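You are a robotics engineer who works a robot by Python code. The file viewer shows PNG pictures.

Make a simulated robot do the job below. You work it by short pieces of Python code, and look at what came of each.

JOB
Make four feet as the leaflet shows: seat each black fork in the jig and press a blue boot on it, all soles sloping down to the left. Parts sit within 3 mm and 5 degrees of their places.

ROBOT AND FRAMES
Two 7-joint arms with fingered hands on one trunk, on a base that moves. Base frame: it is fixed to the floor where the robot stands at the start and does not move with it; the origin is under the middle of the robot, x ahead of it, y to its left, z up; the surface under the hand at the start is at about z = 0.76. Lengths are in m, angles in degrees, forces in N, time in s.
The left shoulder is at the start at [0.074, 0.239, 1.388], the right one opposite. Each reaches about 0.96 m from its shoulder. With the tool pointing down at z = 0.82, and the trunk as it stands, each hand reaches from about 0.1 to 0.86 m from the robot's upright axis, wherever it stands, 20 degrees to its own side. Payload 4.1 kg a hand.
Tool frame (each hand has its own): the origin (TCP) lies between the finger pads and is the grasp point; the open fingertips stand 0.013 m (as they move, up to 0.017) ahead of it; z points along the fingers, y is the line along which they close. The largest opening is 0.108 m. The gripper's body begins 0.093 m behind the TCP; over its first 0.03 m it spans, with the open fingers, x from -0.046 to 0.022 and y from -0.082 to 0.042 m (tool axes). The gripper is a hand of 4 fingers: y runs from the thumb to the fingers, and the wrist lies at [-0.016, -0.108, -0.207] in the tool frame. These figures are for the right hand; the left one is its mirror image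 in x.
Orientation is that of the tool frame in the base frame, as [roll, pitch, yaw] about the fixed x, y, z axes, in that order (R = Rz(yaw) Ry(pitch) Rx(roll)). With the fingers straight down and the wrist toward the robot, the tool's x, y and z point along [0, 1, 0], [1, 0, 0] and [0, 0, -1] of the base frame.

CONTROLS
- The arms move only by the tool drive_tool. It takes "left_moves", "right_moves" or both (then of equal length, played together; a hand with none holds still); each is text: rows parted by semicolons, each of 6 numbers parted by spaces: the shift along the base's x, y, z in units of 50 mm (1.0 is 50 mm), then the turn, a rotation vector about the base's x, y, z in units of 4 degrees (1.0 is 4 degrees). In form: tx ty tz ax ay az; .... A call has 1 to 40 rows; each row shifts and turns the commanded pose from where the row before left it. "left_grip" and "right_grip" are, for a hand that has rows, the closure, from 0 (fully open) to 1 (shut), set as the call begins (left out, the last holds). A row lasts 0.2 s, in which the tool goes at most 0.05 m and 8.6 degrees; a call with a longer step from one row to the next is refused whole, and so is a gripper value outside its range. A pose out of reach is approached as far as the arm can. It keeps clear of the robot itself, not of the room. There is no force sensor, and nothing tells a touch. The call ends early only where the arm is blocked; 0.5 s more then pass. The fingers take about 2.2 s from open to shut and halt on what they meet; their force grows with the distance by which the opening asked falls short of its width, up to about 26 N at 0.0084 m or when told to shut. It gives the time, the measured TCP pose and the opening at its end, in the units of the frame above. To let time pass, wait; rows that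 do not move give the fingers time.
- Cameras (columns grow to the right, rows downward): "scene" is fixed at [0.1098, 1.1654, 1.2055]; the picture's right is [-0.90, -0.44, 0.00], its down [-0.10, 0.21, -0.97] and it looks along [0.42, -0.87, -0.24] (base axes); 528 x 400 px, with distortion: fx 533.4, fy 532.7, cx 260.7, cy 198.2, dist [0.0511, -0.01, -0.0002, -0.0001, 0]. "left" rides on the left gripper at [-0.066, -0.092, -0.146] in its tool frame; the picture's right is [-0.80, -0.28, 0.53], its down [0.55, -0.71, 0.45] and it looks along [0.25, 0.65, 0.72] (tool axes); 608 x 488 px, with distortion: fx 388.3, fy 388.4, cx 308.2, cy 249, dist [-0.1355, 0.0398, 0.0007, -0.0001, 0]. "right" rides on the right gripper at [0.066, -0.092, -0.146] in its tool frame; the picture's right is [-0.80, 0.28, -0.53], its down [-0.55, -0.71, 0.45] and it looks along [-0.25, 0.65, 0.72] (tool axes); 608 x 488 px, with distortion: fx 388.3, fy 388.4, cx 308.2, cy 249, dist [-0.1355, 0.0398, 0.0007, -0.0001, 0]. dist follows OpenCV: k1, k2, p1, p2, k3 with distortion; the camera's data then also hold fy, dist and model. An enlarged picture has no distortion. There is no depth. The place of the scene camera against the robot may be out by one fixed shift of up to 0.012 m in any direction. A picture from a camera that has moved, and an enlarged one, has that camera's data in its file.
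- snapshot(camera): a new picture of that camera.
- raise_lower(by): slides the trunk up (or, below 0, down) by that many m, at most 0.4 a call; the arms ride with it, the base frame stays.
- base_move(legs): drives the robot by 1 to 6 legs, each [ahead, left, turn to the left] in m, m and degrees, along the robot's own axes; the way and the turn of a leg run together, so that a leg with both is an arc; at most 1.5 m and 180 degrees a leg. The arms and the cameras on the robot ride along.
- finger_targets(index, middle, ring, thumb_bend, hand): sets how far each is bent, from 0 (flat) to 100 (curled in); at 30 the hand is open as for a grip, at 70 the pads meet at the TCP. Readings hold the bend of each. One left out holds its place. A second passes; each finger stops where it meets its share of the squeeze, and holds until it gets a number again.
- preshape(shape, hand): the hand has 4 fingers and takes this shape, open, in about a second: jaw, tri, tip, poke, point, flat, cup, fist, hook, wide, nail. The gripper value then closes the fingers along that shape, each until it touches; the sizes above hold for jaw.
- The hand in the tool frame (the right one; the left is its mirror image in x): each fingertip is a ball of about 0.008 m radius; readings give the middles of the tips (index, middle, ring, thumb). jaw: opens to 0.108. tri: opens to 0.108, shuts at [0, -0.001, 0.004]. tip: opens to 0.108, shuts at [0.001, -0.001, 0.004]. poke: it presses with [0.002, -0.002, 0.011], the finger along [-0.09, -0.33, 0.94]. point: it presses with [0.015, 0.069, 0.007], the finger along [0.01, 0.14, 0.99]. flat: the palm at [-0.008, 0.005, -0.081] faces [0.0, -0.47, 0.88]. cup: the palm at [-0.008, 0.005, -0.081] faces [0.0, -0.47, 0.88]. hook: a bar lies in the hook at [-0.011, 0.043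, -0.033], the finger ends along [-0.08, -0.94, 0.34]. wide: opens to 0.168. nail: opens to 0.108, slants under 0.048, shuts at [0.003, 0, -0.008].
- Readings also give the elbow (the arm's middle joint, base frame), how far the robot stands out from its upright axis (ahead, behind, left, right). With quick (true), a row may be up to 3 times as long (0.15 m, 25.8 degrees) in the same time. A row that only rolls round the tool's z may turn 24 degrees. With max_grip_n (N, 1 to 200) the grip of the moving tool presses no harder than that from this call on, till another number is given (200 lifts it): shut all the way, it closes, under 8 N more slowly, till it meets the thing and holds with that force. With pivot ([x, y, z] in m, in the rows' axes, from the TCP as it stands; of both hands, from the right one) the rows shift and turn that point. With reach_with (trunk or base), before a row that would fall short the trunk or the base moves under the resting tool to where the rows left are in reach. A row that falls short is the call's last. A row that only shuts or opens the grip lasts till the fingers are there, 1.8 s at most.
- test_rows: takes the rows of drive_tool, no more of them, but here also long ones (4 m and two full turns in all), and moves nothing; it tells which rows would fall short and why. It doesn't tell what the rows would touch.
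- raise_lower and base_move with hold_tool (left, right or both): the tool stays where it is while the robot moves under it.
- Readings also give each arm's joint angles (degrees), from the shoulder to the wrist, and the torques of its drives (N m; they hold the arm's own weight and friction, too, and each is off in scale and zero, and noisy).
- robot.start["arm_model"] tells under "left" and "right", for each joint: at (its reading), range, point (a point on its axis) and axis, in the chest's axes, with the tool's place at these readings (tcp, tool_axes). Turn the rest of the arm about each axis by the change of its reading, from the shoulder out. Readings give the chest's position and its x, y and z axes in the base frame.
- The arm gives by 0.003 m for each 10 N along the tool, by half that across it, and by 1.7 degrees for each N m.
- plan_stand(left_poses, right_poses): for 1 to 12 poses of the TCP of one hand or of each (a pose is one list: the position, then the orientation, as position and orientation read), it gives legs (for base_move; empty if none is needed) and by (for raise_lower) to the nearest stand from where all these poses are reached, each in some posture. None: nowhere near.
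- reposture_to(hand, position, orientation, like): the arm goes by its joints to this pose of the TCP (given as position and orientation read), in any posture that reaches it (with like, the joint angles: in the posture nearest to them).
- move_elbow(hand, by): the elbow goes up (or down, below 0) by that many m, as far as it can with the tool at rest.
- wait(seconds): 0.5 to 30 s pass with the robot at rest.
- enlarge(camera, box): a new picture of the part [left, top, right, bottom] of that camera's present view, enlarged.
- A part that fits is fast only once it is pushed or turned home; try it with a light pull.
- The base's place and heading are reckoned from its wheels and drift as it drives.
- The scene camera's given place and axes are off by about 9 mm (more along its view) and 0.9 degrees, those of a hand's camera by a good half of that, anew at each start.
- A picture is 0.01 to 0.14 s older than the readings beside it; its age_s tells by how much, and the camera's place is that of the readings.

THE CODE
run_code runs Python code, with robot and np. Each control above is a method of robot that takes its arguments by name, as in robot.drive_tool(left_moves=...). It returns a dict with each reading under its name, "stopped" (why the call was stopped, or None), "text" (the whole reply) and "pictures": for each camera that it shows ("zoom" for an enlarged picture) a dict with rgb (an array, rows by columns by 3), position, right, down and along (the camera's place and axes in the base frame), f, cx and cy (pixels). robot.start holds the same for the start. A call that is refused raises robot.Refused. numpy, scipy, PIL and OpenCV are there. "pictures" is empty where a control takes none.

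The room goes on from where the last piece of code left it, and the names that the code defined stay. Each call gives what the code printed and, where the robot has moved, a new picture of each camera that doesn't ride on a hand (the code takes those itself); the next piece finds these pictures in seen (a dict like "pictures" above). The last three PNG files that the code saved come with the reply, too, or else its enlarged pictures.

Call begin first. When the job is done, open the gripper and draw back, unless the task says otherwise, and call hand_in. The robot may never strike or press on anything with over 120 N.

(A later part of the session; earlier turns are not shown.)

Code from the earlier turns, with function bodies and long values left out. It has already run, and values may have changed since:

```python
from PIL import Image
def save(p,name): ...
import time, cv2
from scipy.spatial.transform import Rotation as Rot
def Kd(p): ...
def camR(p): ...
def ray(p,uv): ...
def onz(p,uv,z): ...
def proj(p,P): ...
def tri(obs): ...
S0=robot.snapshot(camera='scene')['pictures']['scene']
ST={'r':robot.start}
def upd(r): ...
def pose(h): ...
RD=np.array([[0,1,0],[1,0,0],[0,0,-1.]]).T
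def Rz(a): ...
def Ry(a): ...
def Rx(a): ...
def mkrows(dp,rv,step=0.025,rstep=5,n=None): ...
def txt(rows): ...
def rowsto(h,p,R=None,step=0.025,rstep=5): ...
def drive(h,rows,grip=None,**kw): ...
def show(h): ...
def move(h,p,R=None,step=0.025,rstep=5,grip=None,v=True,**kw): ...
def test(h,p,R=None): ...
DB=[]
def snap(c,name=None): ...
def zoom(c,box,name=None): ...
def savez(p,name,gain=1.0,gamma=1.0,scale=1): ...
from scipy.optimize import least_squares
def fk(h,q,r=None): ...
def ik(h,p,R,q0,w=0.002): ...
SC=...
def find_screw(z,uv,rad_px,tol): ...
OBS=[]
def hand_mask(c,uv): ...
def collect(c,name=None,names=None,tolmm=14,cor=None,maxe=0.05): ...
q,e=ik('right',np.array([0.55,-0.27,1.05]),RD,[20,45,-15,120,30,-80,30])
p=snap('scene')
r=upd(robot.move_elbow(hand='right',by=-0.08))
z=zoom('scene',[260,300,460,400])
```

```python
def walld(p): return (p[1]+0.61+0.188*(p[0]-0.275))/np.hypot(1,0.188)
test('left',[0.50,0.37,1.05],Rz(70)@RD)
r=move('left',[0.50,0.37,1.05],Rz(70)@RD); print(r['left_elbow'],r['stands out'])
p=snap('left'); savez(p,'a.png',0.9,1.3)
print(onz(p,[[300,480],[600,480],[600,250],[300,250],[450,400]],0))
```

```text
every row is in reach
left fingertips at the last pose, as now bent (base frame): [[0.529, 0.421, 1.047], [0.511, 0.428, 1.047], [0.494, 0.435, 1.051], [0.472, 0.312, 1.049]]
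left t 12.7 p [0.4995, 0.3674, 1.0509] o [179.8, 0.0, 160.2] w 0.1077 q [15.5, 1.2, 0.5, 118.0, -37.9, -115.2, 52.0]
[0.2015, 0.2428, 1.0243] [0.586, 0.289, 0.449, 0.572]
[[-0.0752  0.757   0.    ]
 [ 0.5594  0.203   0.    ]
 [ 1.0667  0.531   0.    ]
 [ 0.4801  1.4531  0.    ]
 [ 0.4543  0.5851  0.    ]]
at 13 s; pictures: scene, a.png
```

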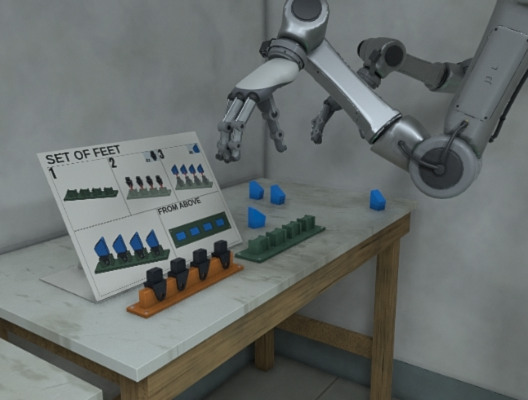

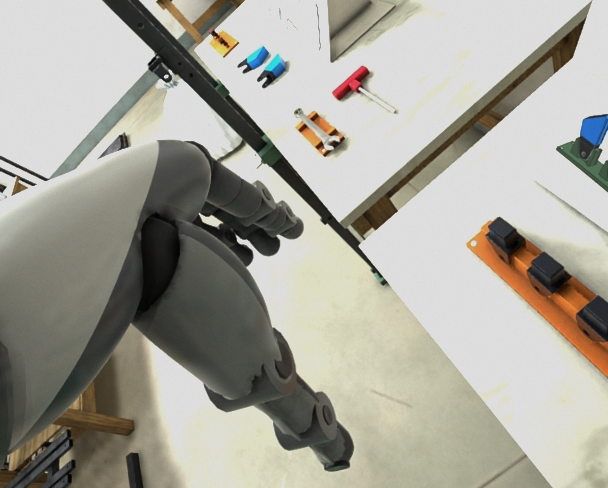

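```python
print(onz(p,[[383,283],[135,480],[130,428],[60,470]],0))
print(onz(p,[[340,222],[360,243],[548,488],[590,5]],0.755))
z=zoom('left',[220,100,460,300]); savez(z,'a.png',0.9,1.3,1.3)
pL1=p
r=move('left',[0.50,0.30,1.02],Rz(0)@RD); print(r['left_elbow'],r['stands out'])
p=snap('left'); savez(p,'b.png',0.9,1.3)
```

```text
[[ 0.5952  1.0243  0.    ]
 [-0.763   1.2929  0.    ]
 [-0.7042  1.535   0.    ]
 [-1.2758  1.7403  0.    ]]
[[0.5861 0.6741 0.755 ]
 [0.5785 0.6163 0.755 ]
 [0.505  0.2624 0.755 ]
 [1.0854 0.5761 0.755 ]]
left t 16.1 p [0.4992, 0.3009, 1.02] o [-179.8, -0.2, 89.7] w 0.1077 q [2.7, 19.9, -8.8, 132.8, 10.8, -95.0, 19.9]
[0.121, 0.3637, 1.0273] [0.586, 0.289, 0.433, 0.572]
at 16 s; pictures: scene, a.png, b.png
```

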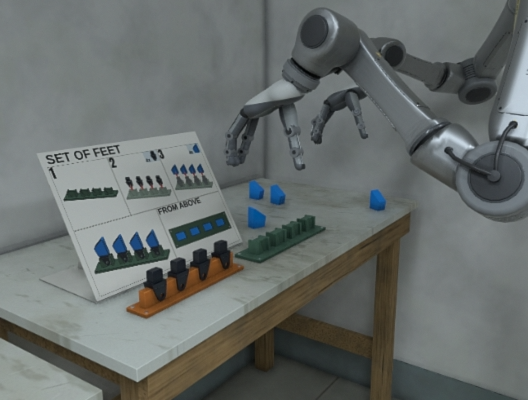

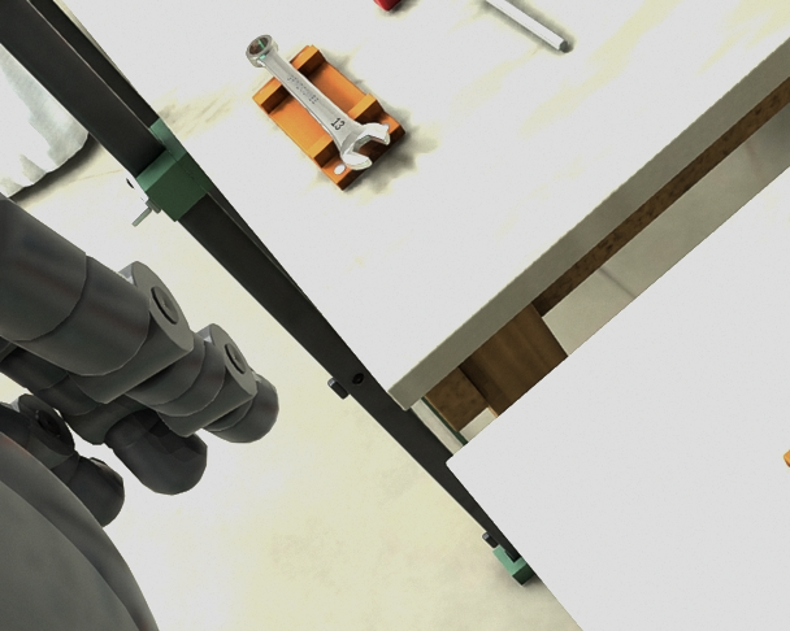

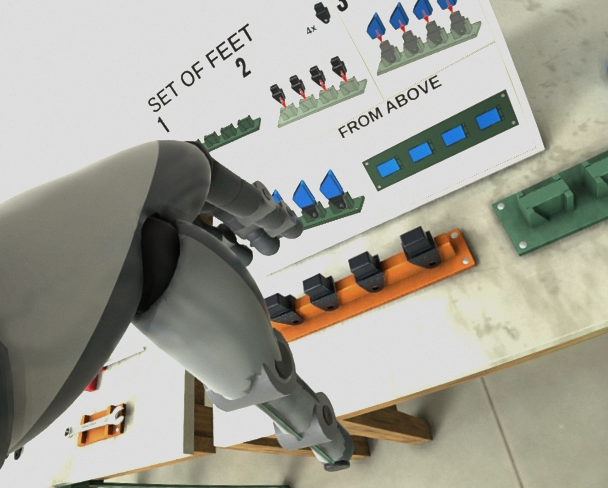

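```python
print(onz(p,[[100,483],[290,487]],0.02))
z=zoom('left',[40,340,330,488]); savez(z,'a.png',0.9,1.3,1.3)
```

```text
[[0.9933 1.9908 0.02  ]
 [0.654  0.9869 0.02  ]]
at 16 s; pictures: a.png
```

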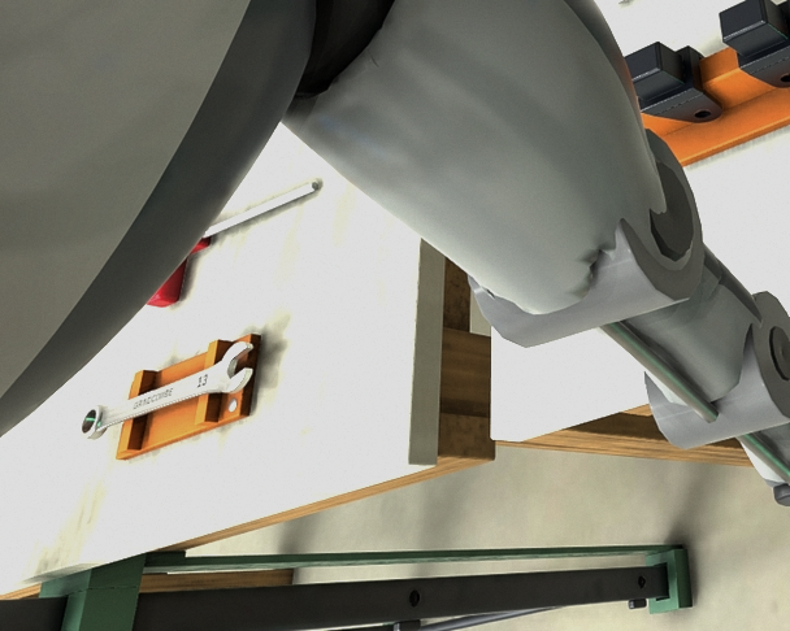

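```python
r=upd(robot.base_move(legs=[[0.03,0.16,0]])); print(r['text'])
print('shoulder wall dist',walld(np.array(r['chest position'])+[0.07,-0.239,0]))
```

```text
t: 18.0
left_position: [0.5304, 0.4571, 1.0209]
left_orientation: [-179.8, 0.1, 89.7]
left_width: 0.1077
left_shape: jaw
left_bend: [30.0, 30.0, 30.0, 30.0]
left_fingertips: [[-0.009, 0.0611, 0.0037], [0.0092, 0.0622, 0.0038], [0.028, 0.0616, -0.0005], [0.0065, -0.0615, 0.0021]]
left_joint angles: [2.7, 19.8, -8.7, 132.8, 10.8, -95.1, 20.0]
left_joint torques: [9.17, 6.07, 4.66, 7.11, -0.89, 0.64, 0.09]
left_elbow: [0.1487, 0.5217, 1.0274]
right_position: [0.5293, 0.0359, 1.0134]
right_orientation: [-171.4, -24.3, 86.5]
right_width: 0.1074
right_shape: jaw
right_bend: [30.0, 30.0, 30.0, 30.0]
right_fingertips: [[0.0095, 0.0611, 0.0044], [-0.0098, 0.0623, 0.0042], [-0.0284, 0.0623, 0.0], [-0.0076, -0.0606, 0.0022]]
right_joint angles: [20.0, 44.5, -27.0, 118.9, -136.5, 71.8, -123.2]
right_joint torques: [17.42, 8.44, 9.71, 3.82, 0.82, -0.78, 0.11]
right_elbow: [0.2529, -0.3322, 1.135]
trunk travel left (down, up): [-0.895, 0.045]
robot x, y, heading: [0.0277, 0.1546, 0.3]
stands out: [0.586, 0.289, 0.433, 0.57]
chest position: [0.034, 0.159, 1.3881]
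chest axes: [[1.0, 0.001, -0.003], [-0.001, 1.0, -0.001], [0.003, 0.001, 1.0]]
shoulder wall dist 0.4892805147408966
at 18 s; pictures: scene
```

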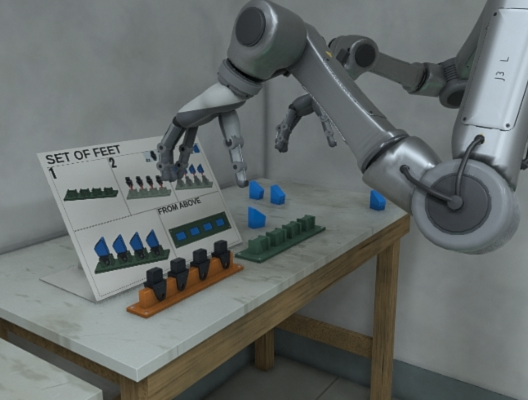

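```python
OBS.clear()
r=move('right',[0.60,-0.08,1.05],RD); print(r['right_elbow'],walld(r['right_elbow']))
q,e=ik('right',np.array([0.60,-0.08,1.05]),RD,[20,40,-15,120,30,-80,30],w=0.0001);print(q,e,fk('right',q)[2])
q0=np.array(ST['r']['right_joint angles']);q=q0.copy();q[4]+=180;q[5]*=-1;q[6]+=180;print(q,fk('right',q))
try:
    r=upd(robot.reposture_to(hand='right',position=[0.60,-0.08,1.05],orientation=[180,0,90],like=[float(x) for x in q]))
    print(r['stopped']); show('right');print(r['right_elbow'],walld(r['right_elbow']))
except robot.Refused as ex: print('refused',ex)
```

```text
right t 20.3 p [0.6011, -0.0811, 1.0475] o [179.7, -0.2, 90.1] w 0.1074 q [30.2, 54.2, -29.2, 116.1, -142.4, 80.0, -132.4]
[0.2918, -0.3659, 1.2076] 0.24300136833036828
[ 32.  56. -51. 128.  25. -80.  70.] 0.0 [ 0.2951 -0.3684  1.2139]
[ 30.2  54.2 -29.2 116.1  37.6 -80.   47.6] (array([ 0.6744, -0.1702,  1.1085]), array([[-0.0004,  1.    ,  0.0063],
       [ 1.    ,  0.0004,  0.0041],
       [ 0.0041,  0.0063, -1.    ]]), array([ 0.2937, -0.3668,  1.21  ]))
None
right t 24.7 p [0.6002, -0.079, 1.0506] o [180.0, 0.0, 90.0] w 0.1075 q [25.9, 49.4, -41.6, 128.0, 22.8, -85.6, 61.6]
[0.2756, -0.3506, 1.1679] 0.2550447851286152
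at 25 s; pictures: scene
```

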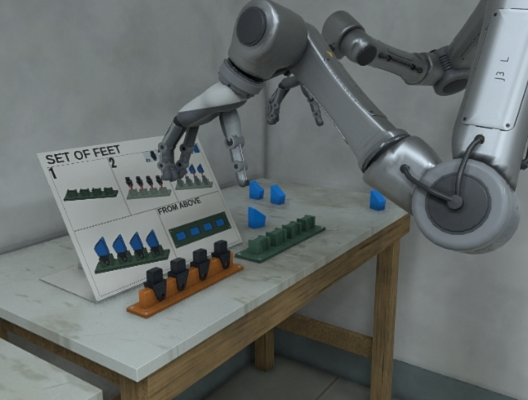

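```python
T=[]
VIEWS=[]
for P,R in [([0.54,-0.07,0.96],RD),([0.55,0.05,0.92],Rz(-12)@RD),([0.50,0.0,0.93],Rz(10)@Ry(-20)@RD),([0.57,-0.09,0.93],Rz(35)@RD),([0.62,-0.17,0.95],Rz(70)@RD),([0.60,-0.02,1.0],Rz(30)@Ry(15)@RD),([0.55,-0.02,0.95],Rz(10)@Rx(20)@RD)]:
    r=move('right',P,R@np.eye(3)); print('  elbow wall',round(walld(r['right_elbow']),3))
    if r['stopped']: break
    upd(robot.wait(seconds=0.5))
    p,t=collect('right'); T.append(t); VIEWS.append(p)
Image.fromarray(np.vstack(T)).save('a.png')
ims=[cv2.resize(np.asarray(v['rgb']),(405,325)) for v in VIEWS]
while len(ims)<9: ims.append(np.zeros_like(ims[0]))
Image.fromarray(np.vstack([np.hstack(ims[i*3:i*3+3]) for i in range(3)])).save('b.png')
```

```text
right t 26.5 p [0.5398, -0.0707, 0.96] o [180.0, 0.1, 90.1] w 0.1075 q [14.0, 47.0, -48.0, 127.0, 7.7, -78.2, 64.2]
  elbow wall 0.253
right t 29.3 p [0.5515, 0.049, 0.9185] o [-179.9, 0.0, 78.0] w 0.1075 q [19.2, 25.3, -56.2, 113.3, -6.1, -91.4, 75.1]
  elbow wall 0.384
right t 31.5 p [0.4983, 0.0011, 0.9304] o [159.7, -0.1, 100.0] w 0.1075 q [6.2, 44.9, -62.3, 121.7, -30.9, -59.0, 77.4]
  elbow wall 0.252
right t 34.4 p [0.5711, -0.0879, 0.928] o [-180.0, 0.1, 125.1] w 0.1075 q [35.9, 65.8, -75.5, 115.8, 23.9, -35.4, 49.3]
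  elbow wall 0.207
right t 37.0 p [0.6191, -0.171, 0.9519] o [-179.8, -0.1, 159.9] w 0.1075 q [88.3, 60.3, -146.6, 94.7, 43.5, 23.4, 31.1]
  elbow wall 0.306
right t 39.8 p [0.6008, -0.0202, 1.0004] o [-165.1, -0.4, 120.0] w 0.1075 q [83.2, 57.8, -114.7, 117.2, 46.6, -38.4, 70.0]
  elbow wall 0.326
right t 42.1 p [0.5486, -0.0186, 0.9489] o [-179.9, -19.6, 99.7] w 0.1075 q [44.5, 65.4, -90.2, 119.5, 3.3, -36.5, 104.9]
  elbow wall 0.222
at 43 s; pictures: scene, a.png, b.png
```

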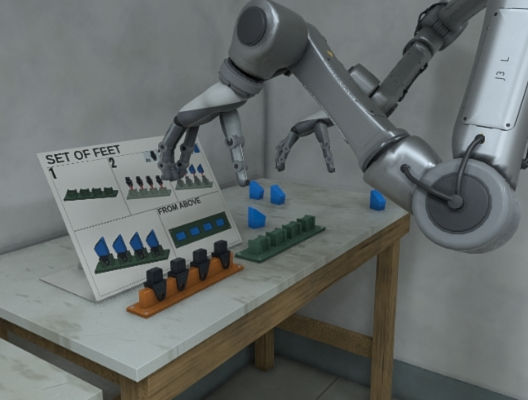

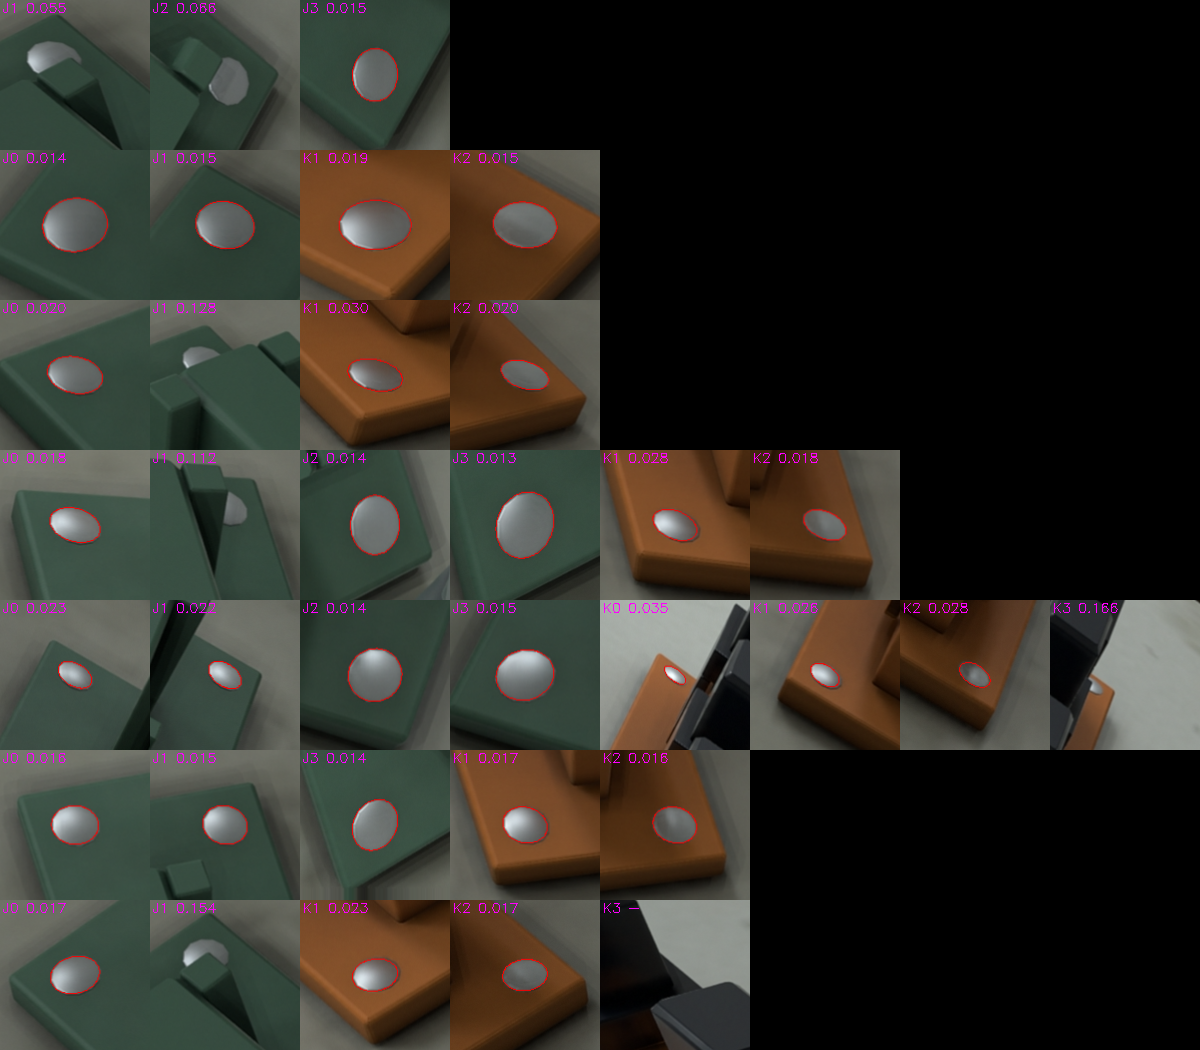

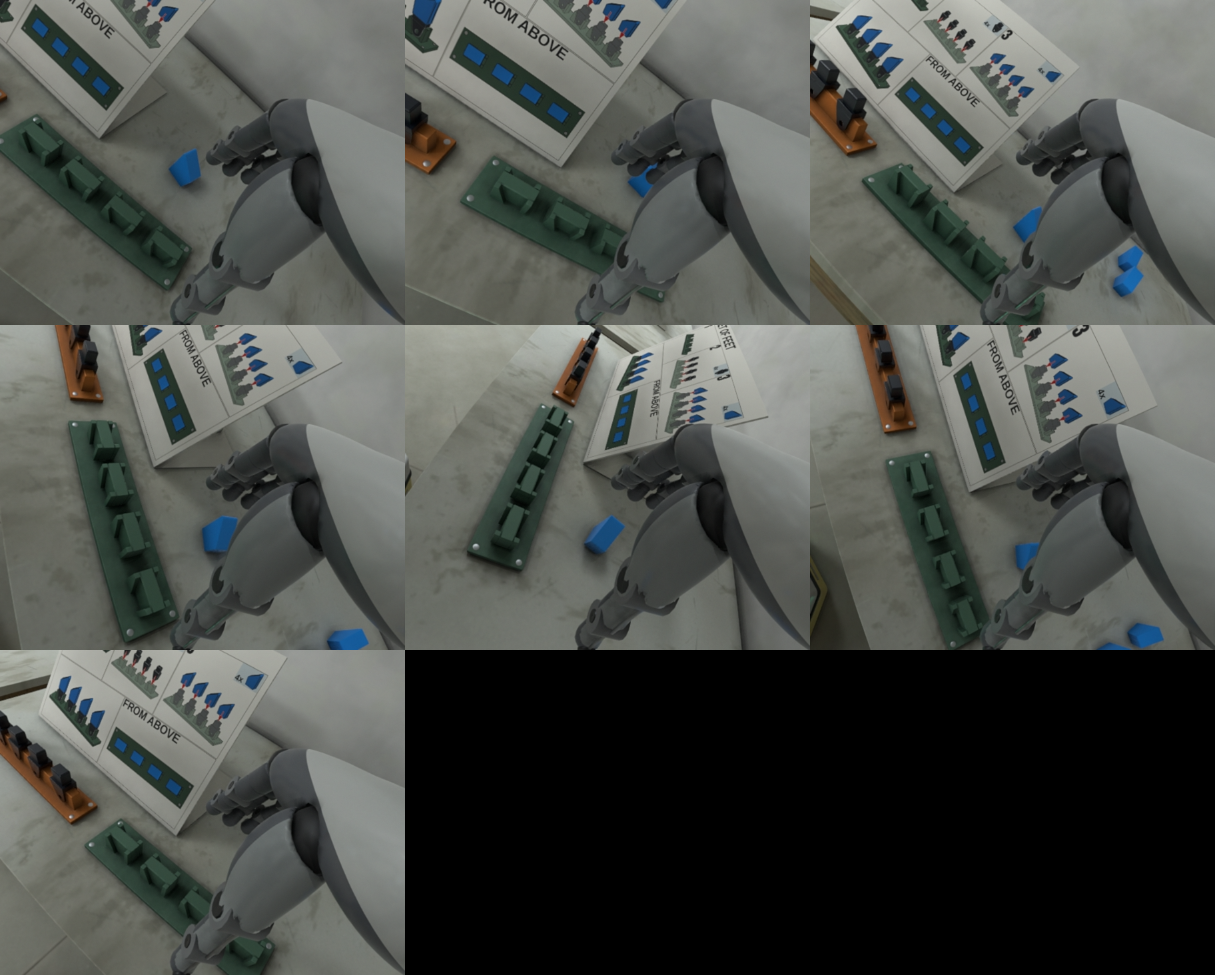

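```python
r=move('right',[0.53,-0.22,1.0],RD); print('  elbow wall',round(walld(r['right_elbow']),3))
T=[];VL=[]
for P,R in [([0.57,0.43,0.96],RD),([0.62,0.50,0.96],Rz(-50)@RD),([0.57,0.30,0.93],Rz(-12)@RD),([0.50,0.25,0.94],Ry(-20)@RD),([0.56,0.20,0.93],Rz(-45)@RD),([0.60,0.16,1.0],Rz(-30)@Ry(15)@RD),([0.52,0.12,0.95],Rz(-10)@RD),([0.53,0.08,0.94],Rz(15)@RD)]:
    r=move('left',P,R@np.eye(3)); print('  elbow',r['left_elbow'])
    if r['stopped']: break
    upd(robot.wait(seconds=0.5))
    p,t=collect('left'); T.append(t); VL.append(p)
Image.fromarray(np.vstack(T)).save('a.png')
ims=[cv2.resize(np.asarray(v['rgb']),(405,325)) for v in VL]
while len(ims)<9: ims.append(np.zeros_like(ims[0]))
Image.fromarray(np.vstack([np.hstack(ims[i*3:i*3+3]) for i in range(3)])).save('b.png')
```

```text
right t 44.9 p [0.531, -0.2231, 1.0004] o [180.0, 0.0, 90.3] w 0.1075 q [46.5, 87.6, -93.7, 126.7, 6.1, -42.3, 98.1]
  elbow wall 0.152
left t 46.6 p [0.5687, 0.4333, 0.9584] o [-179.8, 0.0, 89.7] w 0.1077 q [3.4, 16.6, -12.8, 120.0, 6.0, -83.5, 19.9]
  elbow [0.1534, 0.4999, 1.025]
left t 49.7 p [0.6201, 0.5002, 0.9607] o [179.6, 0.0, 40.4] w 0.1077 q [14.1, 39.3, -8.5, 103.7, 61.0, -75.0, -28.9]
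  elbow [0.2255, 0.6293, 1.1089]
left t 52.5 p [0.571, 0.3007, 0.9297] o [-179.7, 0.1, 78.2] w 0.1077 q [6.6, 12.0, -27.8, 115.0, 0.9, -79.9, 21.7]
  elbow [0.1722, 0.4605, 1.0151]
left t 54.6 p [0.4978, 0.2484, 0.9402] o [159.9, 0.3, 89.8] w 0.1077 q [-9.1, 11.9, -44.9, 118.3, -38.4, -62.4, 49.5]
  elbow [0.0596, 0.4515, 1.0103]
left t 57.7 p [0.5624, 0.201, 0.9282] o [179.8, -0.4, 44.8] w 0.1077 q [21.9, 27.2, -49.3, 113.7, 23.7, -68.0, 17.8]
  elbow [0.27, 0.5398, 1.069]
left t 59.6 p [0.5981, 0.1597, 0.9988] o [-164.9, 0.3, 60.0] w 0.1077 q [37.1, 15.8, -46.0, 105.9, 28.7, -95.5, 33.8]
  elbow [0.3642, 0.4523, 1.104]
left t 61.7 p [0.5188, 0.1199, 0.9527] o [179.8, -0.3, 80.0] w 0.1077 q [23.7, 12.8, -62.4, 112.5, -6.1, -91.8, 60.6]
  elbow [0.2755, 0.4411, 1.045]
left t 63.9 p [0.53, 0.0806, 0.9383] o [179.9, 0.0, 105.1] w 0.1077 q [23.6, -0.9, -61.1, 96.8, -17.4, -101.5, 78.0]
  elbow [0.2629, 0.3519, 1.0412]
at 64 s; pictures: scene, a.png, b.png
```

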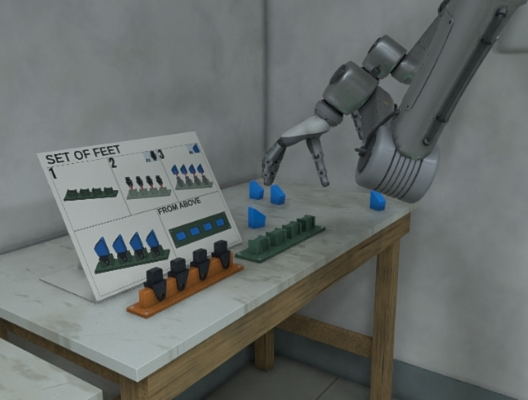

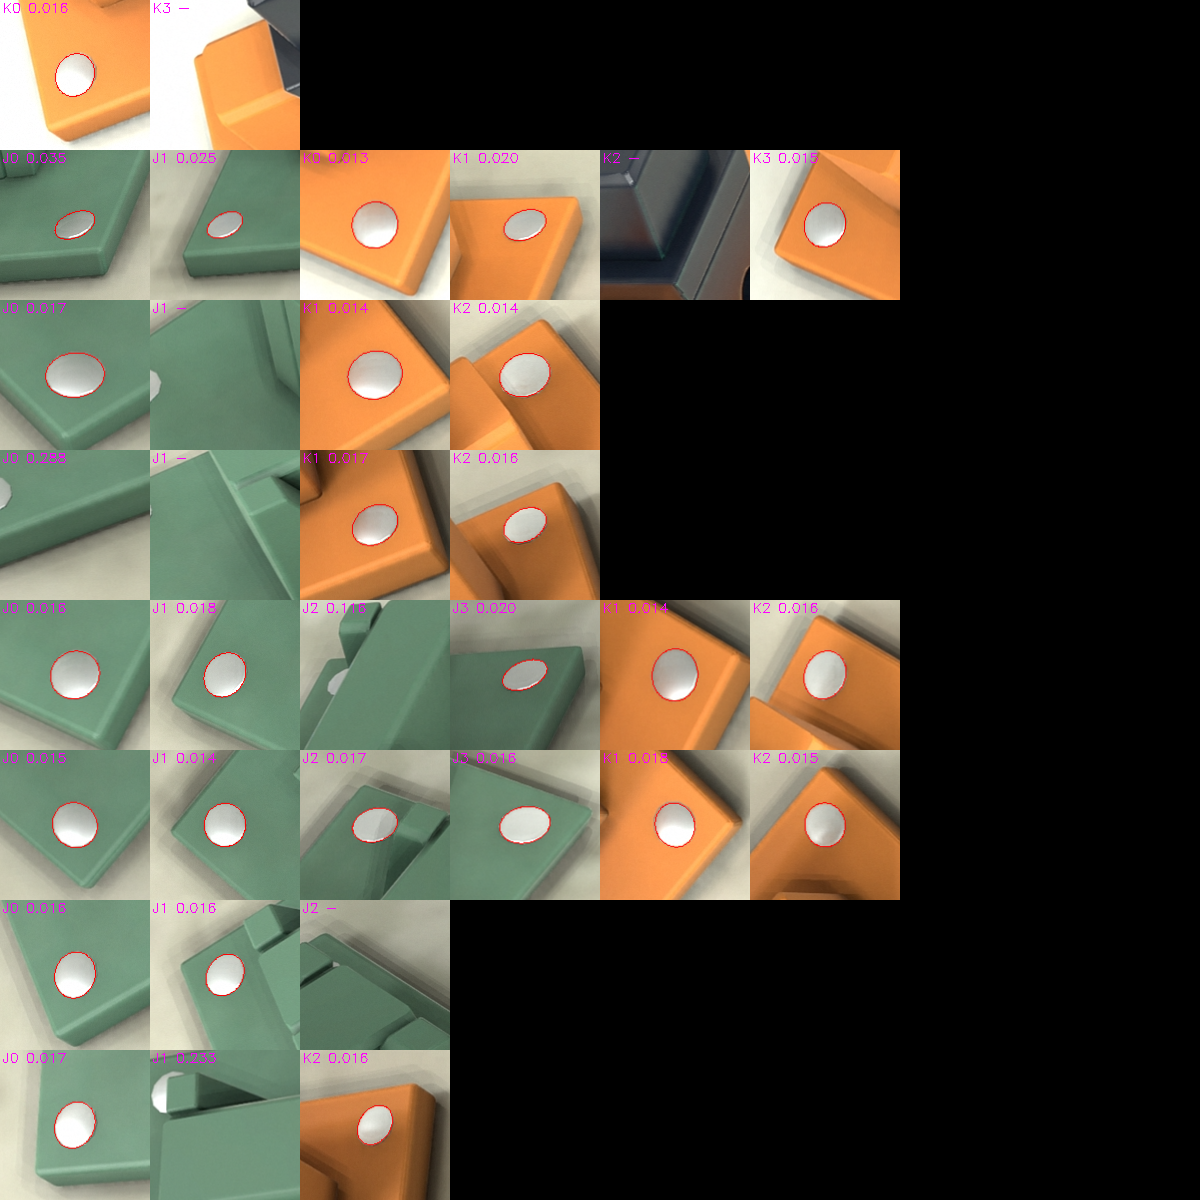

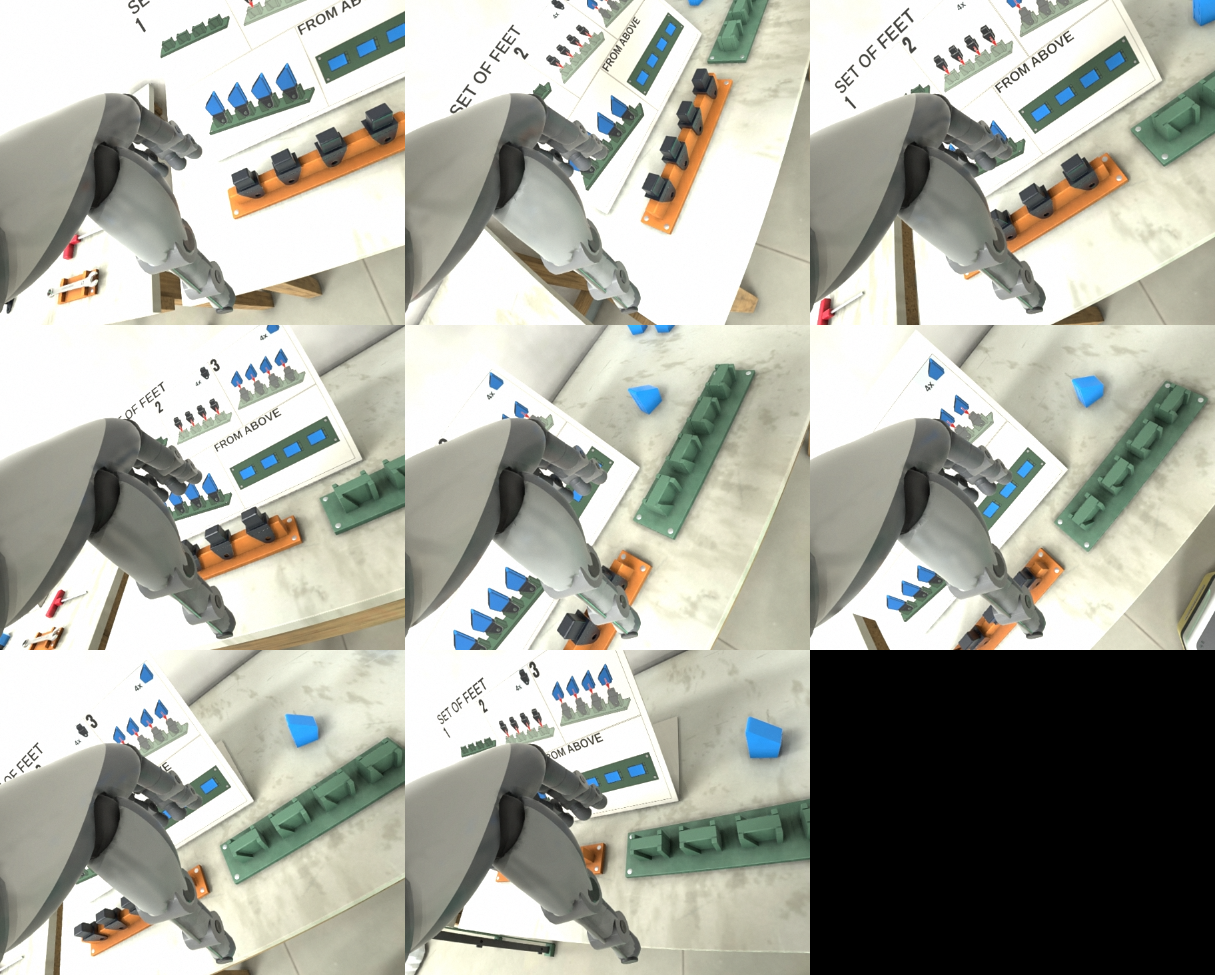

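```python
def applyc(p,c6,e6=None):
    q=dict(p); R=camR(p); pos=np.array(p['position'],float)
    U,_,Vt=np.linalg.svd(R);R=U@Vt
    pos=pos+R@c6[:3]; R=R@Rot.from_rotvec(c6[3:6]).as_matrix()
    if e6 is not None:
        E=Rot.from_rotvec(e6[3:]).as_matrix(); pos=p['tp']+E@(pos-p['tp'])+e6[:3]; R=E@R
    q['position']=pos;q['right'],q['down'],q['along']=R.T
    return q
def pj(p,X):
    c=(X-p['position'])@camR(p); return np.array([p['f']*c[0]/c[2]+p['cx'],p['f']*c[1]/c[2]+p['cy']])
def BA(obs,sp=0.0005,sr=0.1,px=0.2):
    keys=sorted({o['k'] for o in obs}); views=sorted({o['view'] for o in obs})
    x0=np.r_[np.zeros(12),np.concatenate([SC[k] for k in keys]),np.zeros(6*len(views))]
    nk=len(keys)
    def f(x,raw=False):
        res=[]
        for o in obs:
            c6=x[:6] if o['cam']=='left' else x[6:12]
            i=keys.index(o['k']);j=views.index(o['view'])
            q=applyc(o['z'],c6,x[12+3*nk+6*j:18+3*nk+6*j])
            res.append((pj(q,x[12+3*i:15+3*i])-o['uv'])*388/o['z']['f'])
        res=np.array(res)
        if raw: return res
        e=x[12+3*nk:].reshape(-1,6)
        return np.r_[res.ravel()/px,(e[:,:3]/sp).ravel(),(e[:,3:]/np.radians(sr)).ravel(),x[:3]/0.005,x[6:9]/0.005,x[3:6]/0.012,x[9:12]/0.012]
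    s=least_squares(f,x0,loss='soft_l1',x_scale=0.001)
    x=s.x; cov=np.linalg.inv(s.jac.T@s.jac); sd=np.sqrt(np.diag(cov))
    print('cost',s.cost,'rms px',np.sqrt((f(x,True)**2).mean()),'max',abs(f(x,True)).max())
    for nm,o in (('L',0),('R',6)): print(nm,x[o:o+3]*1e3,np.degrees(x[o+3:o+6]),'sd',sd[o:o+3]*1e3)
    e=x[12+3*nk:].reshape(-1,6)
    for v,ee in zip(views,e): print(v,DB[v]['cam'],np.round(ee[:3]*1e3,2),np.round(np.degrees(ee[3:]),2))
    X={k:x[12+3*i:15+3*i] for i,k in enumerate(keys)}
    for k in keys: print(k,X[k])
    return {'left':x[:6],'right':x[6:12]},X,dict(zip(views,e))
CAL,X,EV=BA(OBS)
for a,b in (('J0','J1'),('J3','J2'),('J0','J3'),('J1','J2'),('K0','K1'),('K3','K2'),('K1','K2'),('K0','K3')):
    d=X[a]-X[b];print(a,b,np.linalg.norm(d),np.degrees(np.arctan2(d[1],d[0])))
```

```text
cost 15.534866909992918 rms px 0.05137685567225467 max 0.1958999454831742
L [  1.5564   1.1574 -11.5524] [-0.2948 -0.0533 -0.2361] sd [1.4942 1.5365 1.3762]
R [ 1.241  -1.4491 -3.7098] [0.1488 0.0827 0.38  ] sd [1.3361 1.3474 1.3754]
23 right [ 0.07  0.33 -0.09] [ 0.04 -0.01  0.  ]
27 right [-0.44 -0.76  0.06] [-0.03  0.03 -0.01]
32 right [0.22 0.4  0.34] [ 0.09 -0.04 -0.01]
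37 right [-0.27 -0.01 -0.7 ] [-0.05  0.04 -0.05]
44 right [ 0.12 -0.04  0.1 ] [ 0.01 -0.02  0.05]
53 right [ 1.15 -0.11  0.22] [-0.03 -0.09  0.03]
59 right [-0.37  0.23 -0.  ] [0.03 0.04 0.03]
65 left [ 0.15 -0.17  0.03] [-0.02 -0.02 -0.01]
68 left [ 0.07  0.12 -0.03] [ 0.01 -0.01  0.03]
75 left [0.09 0.29 0.05] [ 0.01 -0.01  0.05]
80 left [-0.34 -0.49 -0.35] [-0.04  0.07 -0.04]
85 left [-0.07 -0.54 -0.4 ] [-0.    0.02  0.01]
92 left [0.34 0.05 0.39] [-0.02 -0.05 -0.06]
99 left [-0.11  0.04  0.01] [ 0.  0. -0.]
103 left [-0.1   0.21  0.09] [0.03 0.   0.01]
J0 [0.5927 0.1457 0.769 ]
J1 [0.6477 0.1357 0.7691]
J2 [ 0.5968 -0.1432  0.7695]
J3 [ 0.5418 -0.1332  0.7697]
K0 [0.6607 0.4637 0.7689]
K1 [0.6133 0.2039 0.7691]
K2 [0.649  0.1975 0.7689]
K3 [0.6888 0.46   0.7821]
J0 J1 0.055982094801963214 169.69367288711166
J3 J2 0.055937854002696255 169.63398244914205
J0 J3 0.2835129235952349 79.66283263194806
J1 J2 0.28357065718957075 79.65381154290829
K0 K1 0.2640790053634077 79.65145776965747
K3 K2 0.26585509737478796 81.38515548079238
K1 K2 0.03634988166267038 169.81354283481278
K0 K3 0.0312769459053469 172.54188242629667
at 64 s; pictures: none, as the robot has not moved
```

```python
for k in X:
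    if k!='K3': SC[k]=X[k].copy()
SC['K3']=SC['K0']+SC['K2']-SC['K1']
def cor(p,e6=None):
    if p['cam']=='scene': return p
    return applyc(p,CAL[p['cam']],e6)
YAW=-10.34
JR=Rz(YAW); JO=np.mean([SC[k] for k in('J0','J1','J2','J3')],0); JO[2]=0
def J2W(P): return np.array(P,float)@JR.T+JO
def W2J(P): return (np.array(P,float)-JO)@JR
print({k:W2J(v) for k,v in SC.items()})
def zoomat(c,Xw,half=0.04,name=None):
    p=snap(c);pc=cor(p);uv=proj(pc,Xw)[0];d=(Xw-pc['position'])@pc['along']
    hw=max(50.7,half*388/d);hh=hw*488/608
    x0=np.clip(uv[0]-hw,0,608-2*hw);y0=np.clip(uv[1]-hh,0,488-2*hh)
    return zoom(c,[x0,y0,x0+2*hw,y0+2*hh],name)
def enh(p,scale=1.5,gain=None,gamma=None):
    if gain is None: gain={'left':1.0,'right':1.7,'scene':1.5}[p['cam']]
    if gamma is None: gamma=0.8
    a=np.clip(np.asarray(p['rgb']).astype(float)/255*gain,0,1)**gamma
    a=(a*255).astype(np.uint8)
    return np.ascontiguousarray(cv2.resize(a,None,fx=scale,fy=scale,interpolation=cv2.INTER_CUBIC))
def sp(uv,scale): return (np.array(uv)+0.5)*scale-0.5
def dline(im,pc,P,scale,col=(255,0,0),closed=False):
    uv=sp(proj(pc,P),scale)
    cv2.polylines(im,[np.round(uv*16).astype(np.int32)],closed,col,1,cv2.LINE_AA,4)
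def dtips(im,pc,h,scale,col=(255,255,0)):
    p,R=pose(h)
    for t in ST['r'][h+'_fingertips']:
        C=p+R@np.array(t); d=C-pc['position']; d/=np.linalg.norm(d)
        a=np.cross(d,[0,0,1]);a/=np.linalg.norm(a);b=np.cross(d,a)
        th=np.linspace(0,2*np.pi,40)
        dline(im,pc,C+0.008*(np.outer(np.cos(th),a)+np.outer(np.sin(th),b)),scale,col)
def out(im,name): Image.fromarray(im).save(name)
ims=[]
for h in ('left','right'):
    p,R=pose(h); row=[]
    for i in (0,3):
        z=zoomat(h,p+R@np.array(ST['r'][h+'_fingertips'][i]),0.025); im=enh(z,1.0); dtips(im,cor(z),h,1.0); dtips(im,z,h,1.0,(255,0,0)); row.append(cv2.copyMakeBorder(im,0,500-im.shape[0],0,620-im.shape[1],0))
    ims.append(np.hstack(row))
out(np.vstack(ims),'a.png')
zA=zoomat('left',J2W([0,0.105,0.785]),0.045); out(enh(zA),'b.png')
```

```text
{'J0': array([-0.028 ,  0.1418,  0.769 ]), 'J1': array([0.028 , 0.1418, 0.7691]), 'J2': array([ 0.028 , -0.1418,  0.7695]), 'J3': array([-0.028 , -0.1418,  0.7697]), 'K0': array([-0.0181,  0.4667,  0.7689]), 'K1': array([-0.0182,  0.2027,  0.7691]), 'K2': array([0.0182, 0.2028, 0.7689]), 'K3': array([0.0182, 0.4668, 0.7688])}
at 64 s; pictures: a.png, b.png
```

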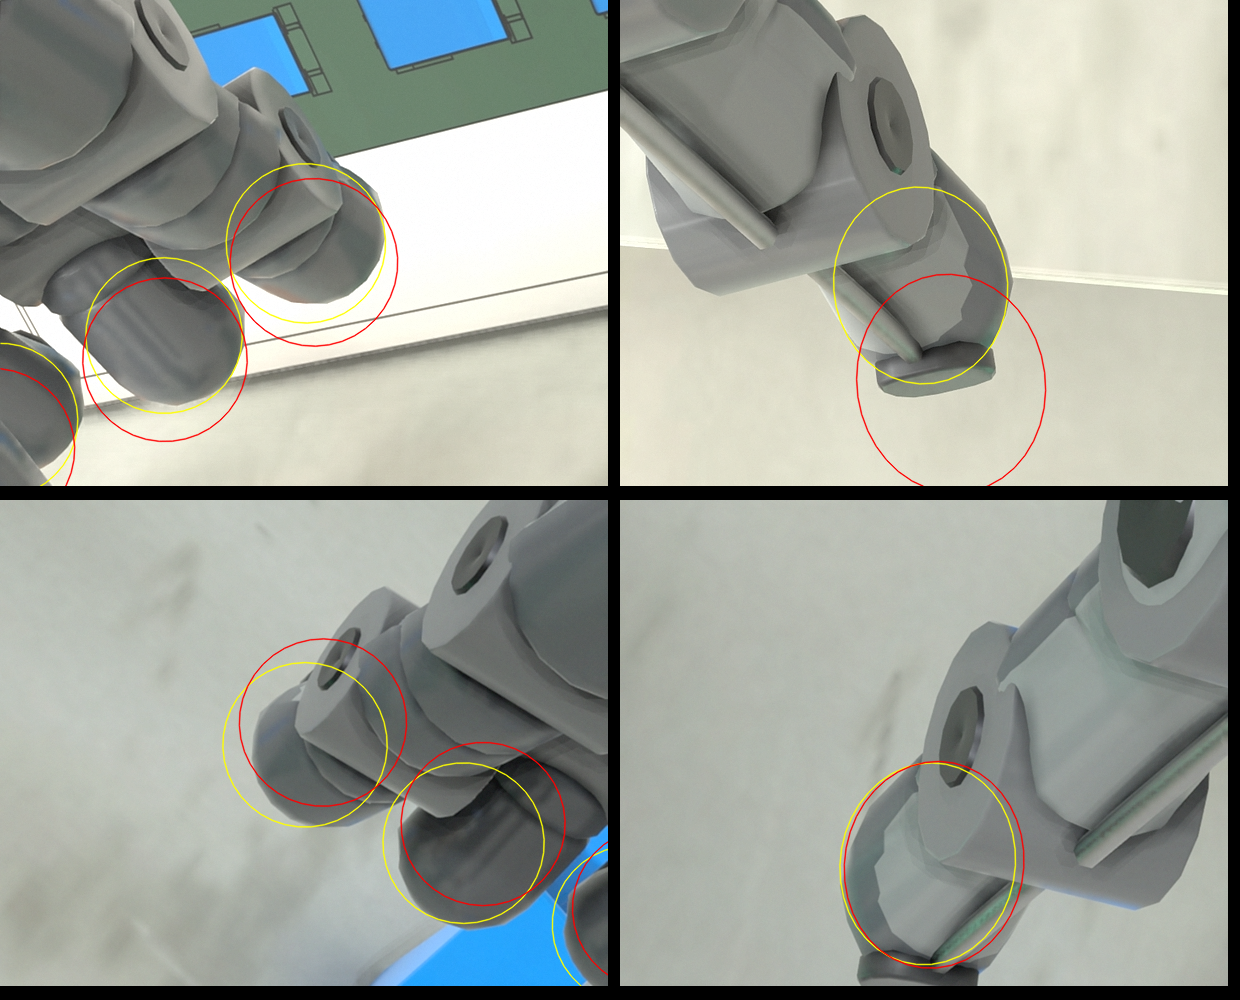

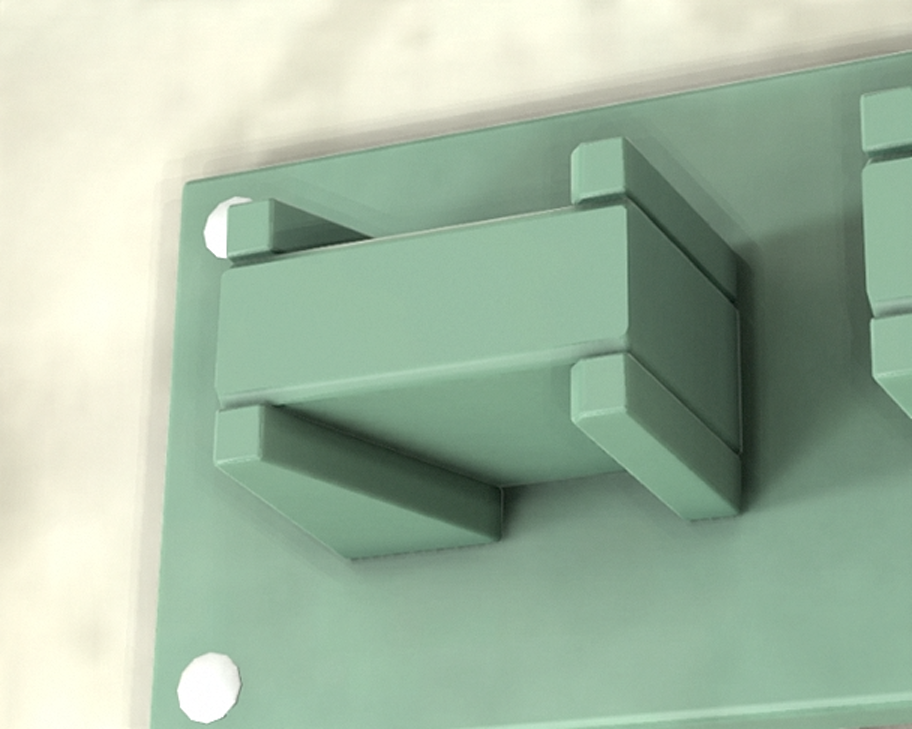

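```python
def usp(uv,scale): return (np.array(uv,float)+0.5)/scale-0.5
pc=cor(zA,EV[103])
print(W2J(onz(pc,usp([[350,560],[500,540],[502,487],[690,520],[740,513],[742,455],[738,305],[738,255],[209,688]],1.5),0.7685))*1e3)
for zt in (0.799,0.801,0.803):
    print(zt,'\n',W2J(onz(pc,usp([[215,463],[262,460],[628,410],[628,345],[627,205],[220,268],[217,408],[575,415],[624,138]],1.5),zt))*1e3)
r=move('left',J2W([-0.10,0.33,0.90]),Rz(YAW)@RD); upd(robot.wait(seconds=0.5))
pF=snap('left'); out(enh(pF),'a.png')
zF=zoomat('left',J2W([0,0.24,0.81]),0.045); out(enh(zF,gamma=0.6),'b.png')
zF2=zoomat('left',J2W([0,0.305,0.81]),0.045); out(enh(zF2,gamma=0.6),'c.png')
```

```text
[[-14.7908 124.9805 768.5   ]
 [-14.4225 107.0725 768.5   ]
 [ -8.423  106.9135 768.5   ]
 [-14.5644  85.5788 768.5   ]
 [-14.4117  80.1297 768.5   ]
 [ -8.0848  79.766  768.5   ]
 [  8.9141  79.815  768.5   ]
 [ 14.7315  79.6826 768.5   ]
 [-27.8364 141.8646 768.5   ]]
0.799 
 [[-14.3952 125.4336 799.    ]
 [-14.7393 119.9153 799.    ]
 [-14.4858  79.8852 799.    ]
 [ -7.688   79.8395 799.    ]
 [  7.4326  79.8442 799.    ]
 [  7.8089 126.1311 799.    ]
 [ -8.2785 125.5553 799.    ]
 [-14.2867  85.3956 799.    ]
 [ 14.9527  80.1174 799.    ]]
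0.801 
 [[-15.2528 124.3034 801.    ]
 [-15.5945 118.8229 801.    ]
 [-15.3428  79.067  801.    ]
 [ -8.5915  79.0216 801.    ]
 [  6.4255  79.0263 801.    ]
 [  6.7993 124.9961 801.    ]
 [ -9.1779 124.4243 801.    ]
 [-15.145   84.5397 801.    ]
 [ 13.8941  79.2976 801.    ]]
0.803 
 [[-16.1104 123.1733 803.    ]
 [-16.4497 117.7305 803.    ]
 [-16.1997  78.2488 803.    ]
 [ -9.4951  78.2038 803.    ]
 [  5.4184  78.2084 803.    ]
 [  5.7896 123.8612 803.    ]
 [-10.0774 123.2933 803.    ]
 [-16.0033  83.6838 803.    ]
 [ 12.8355  78.4779 803.    ]]
left t 67.1 p [0.5556, 0.3465, 0.8989] o [179.8, 0.4, 79.7] w 0.1077 q [13.6, 40.6, -49.9, 116.2, 6.8, -66.3, 53.8]
at 68 s; pictures: scene, a.png, b.png, c.png
```

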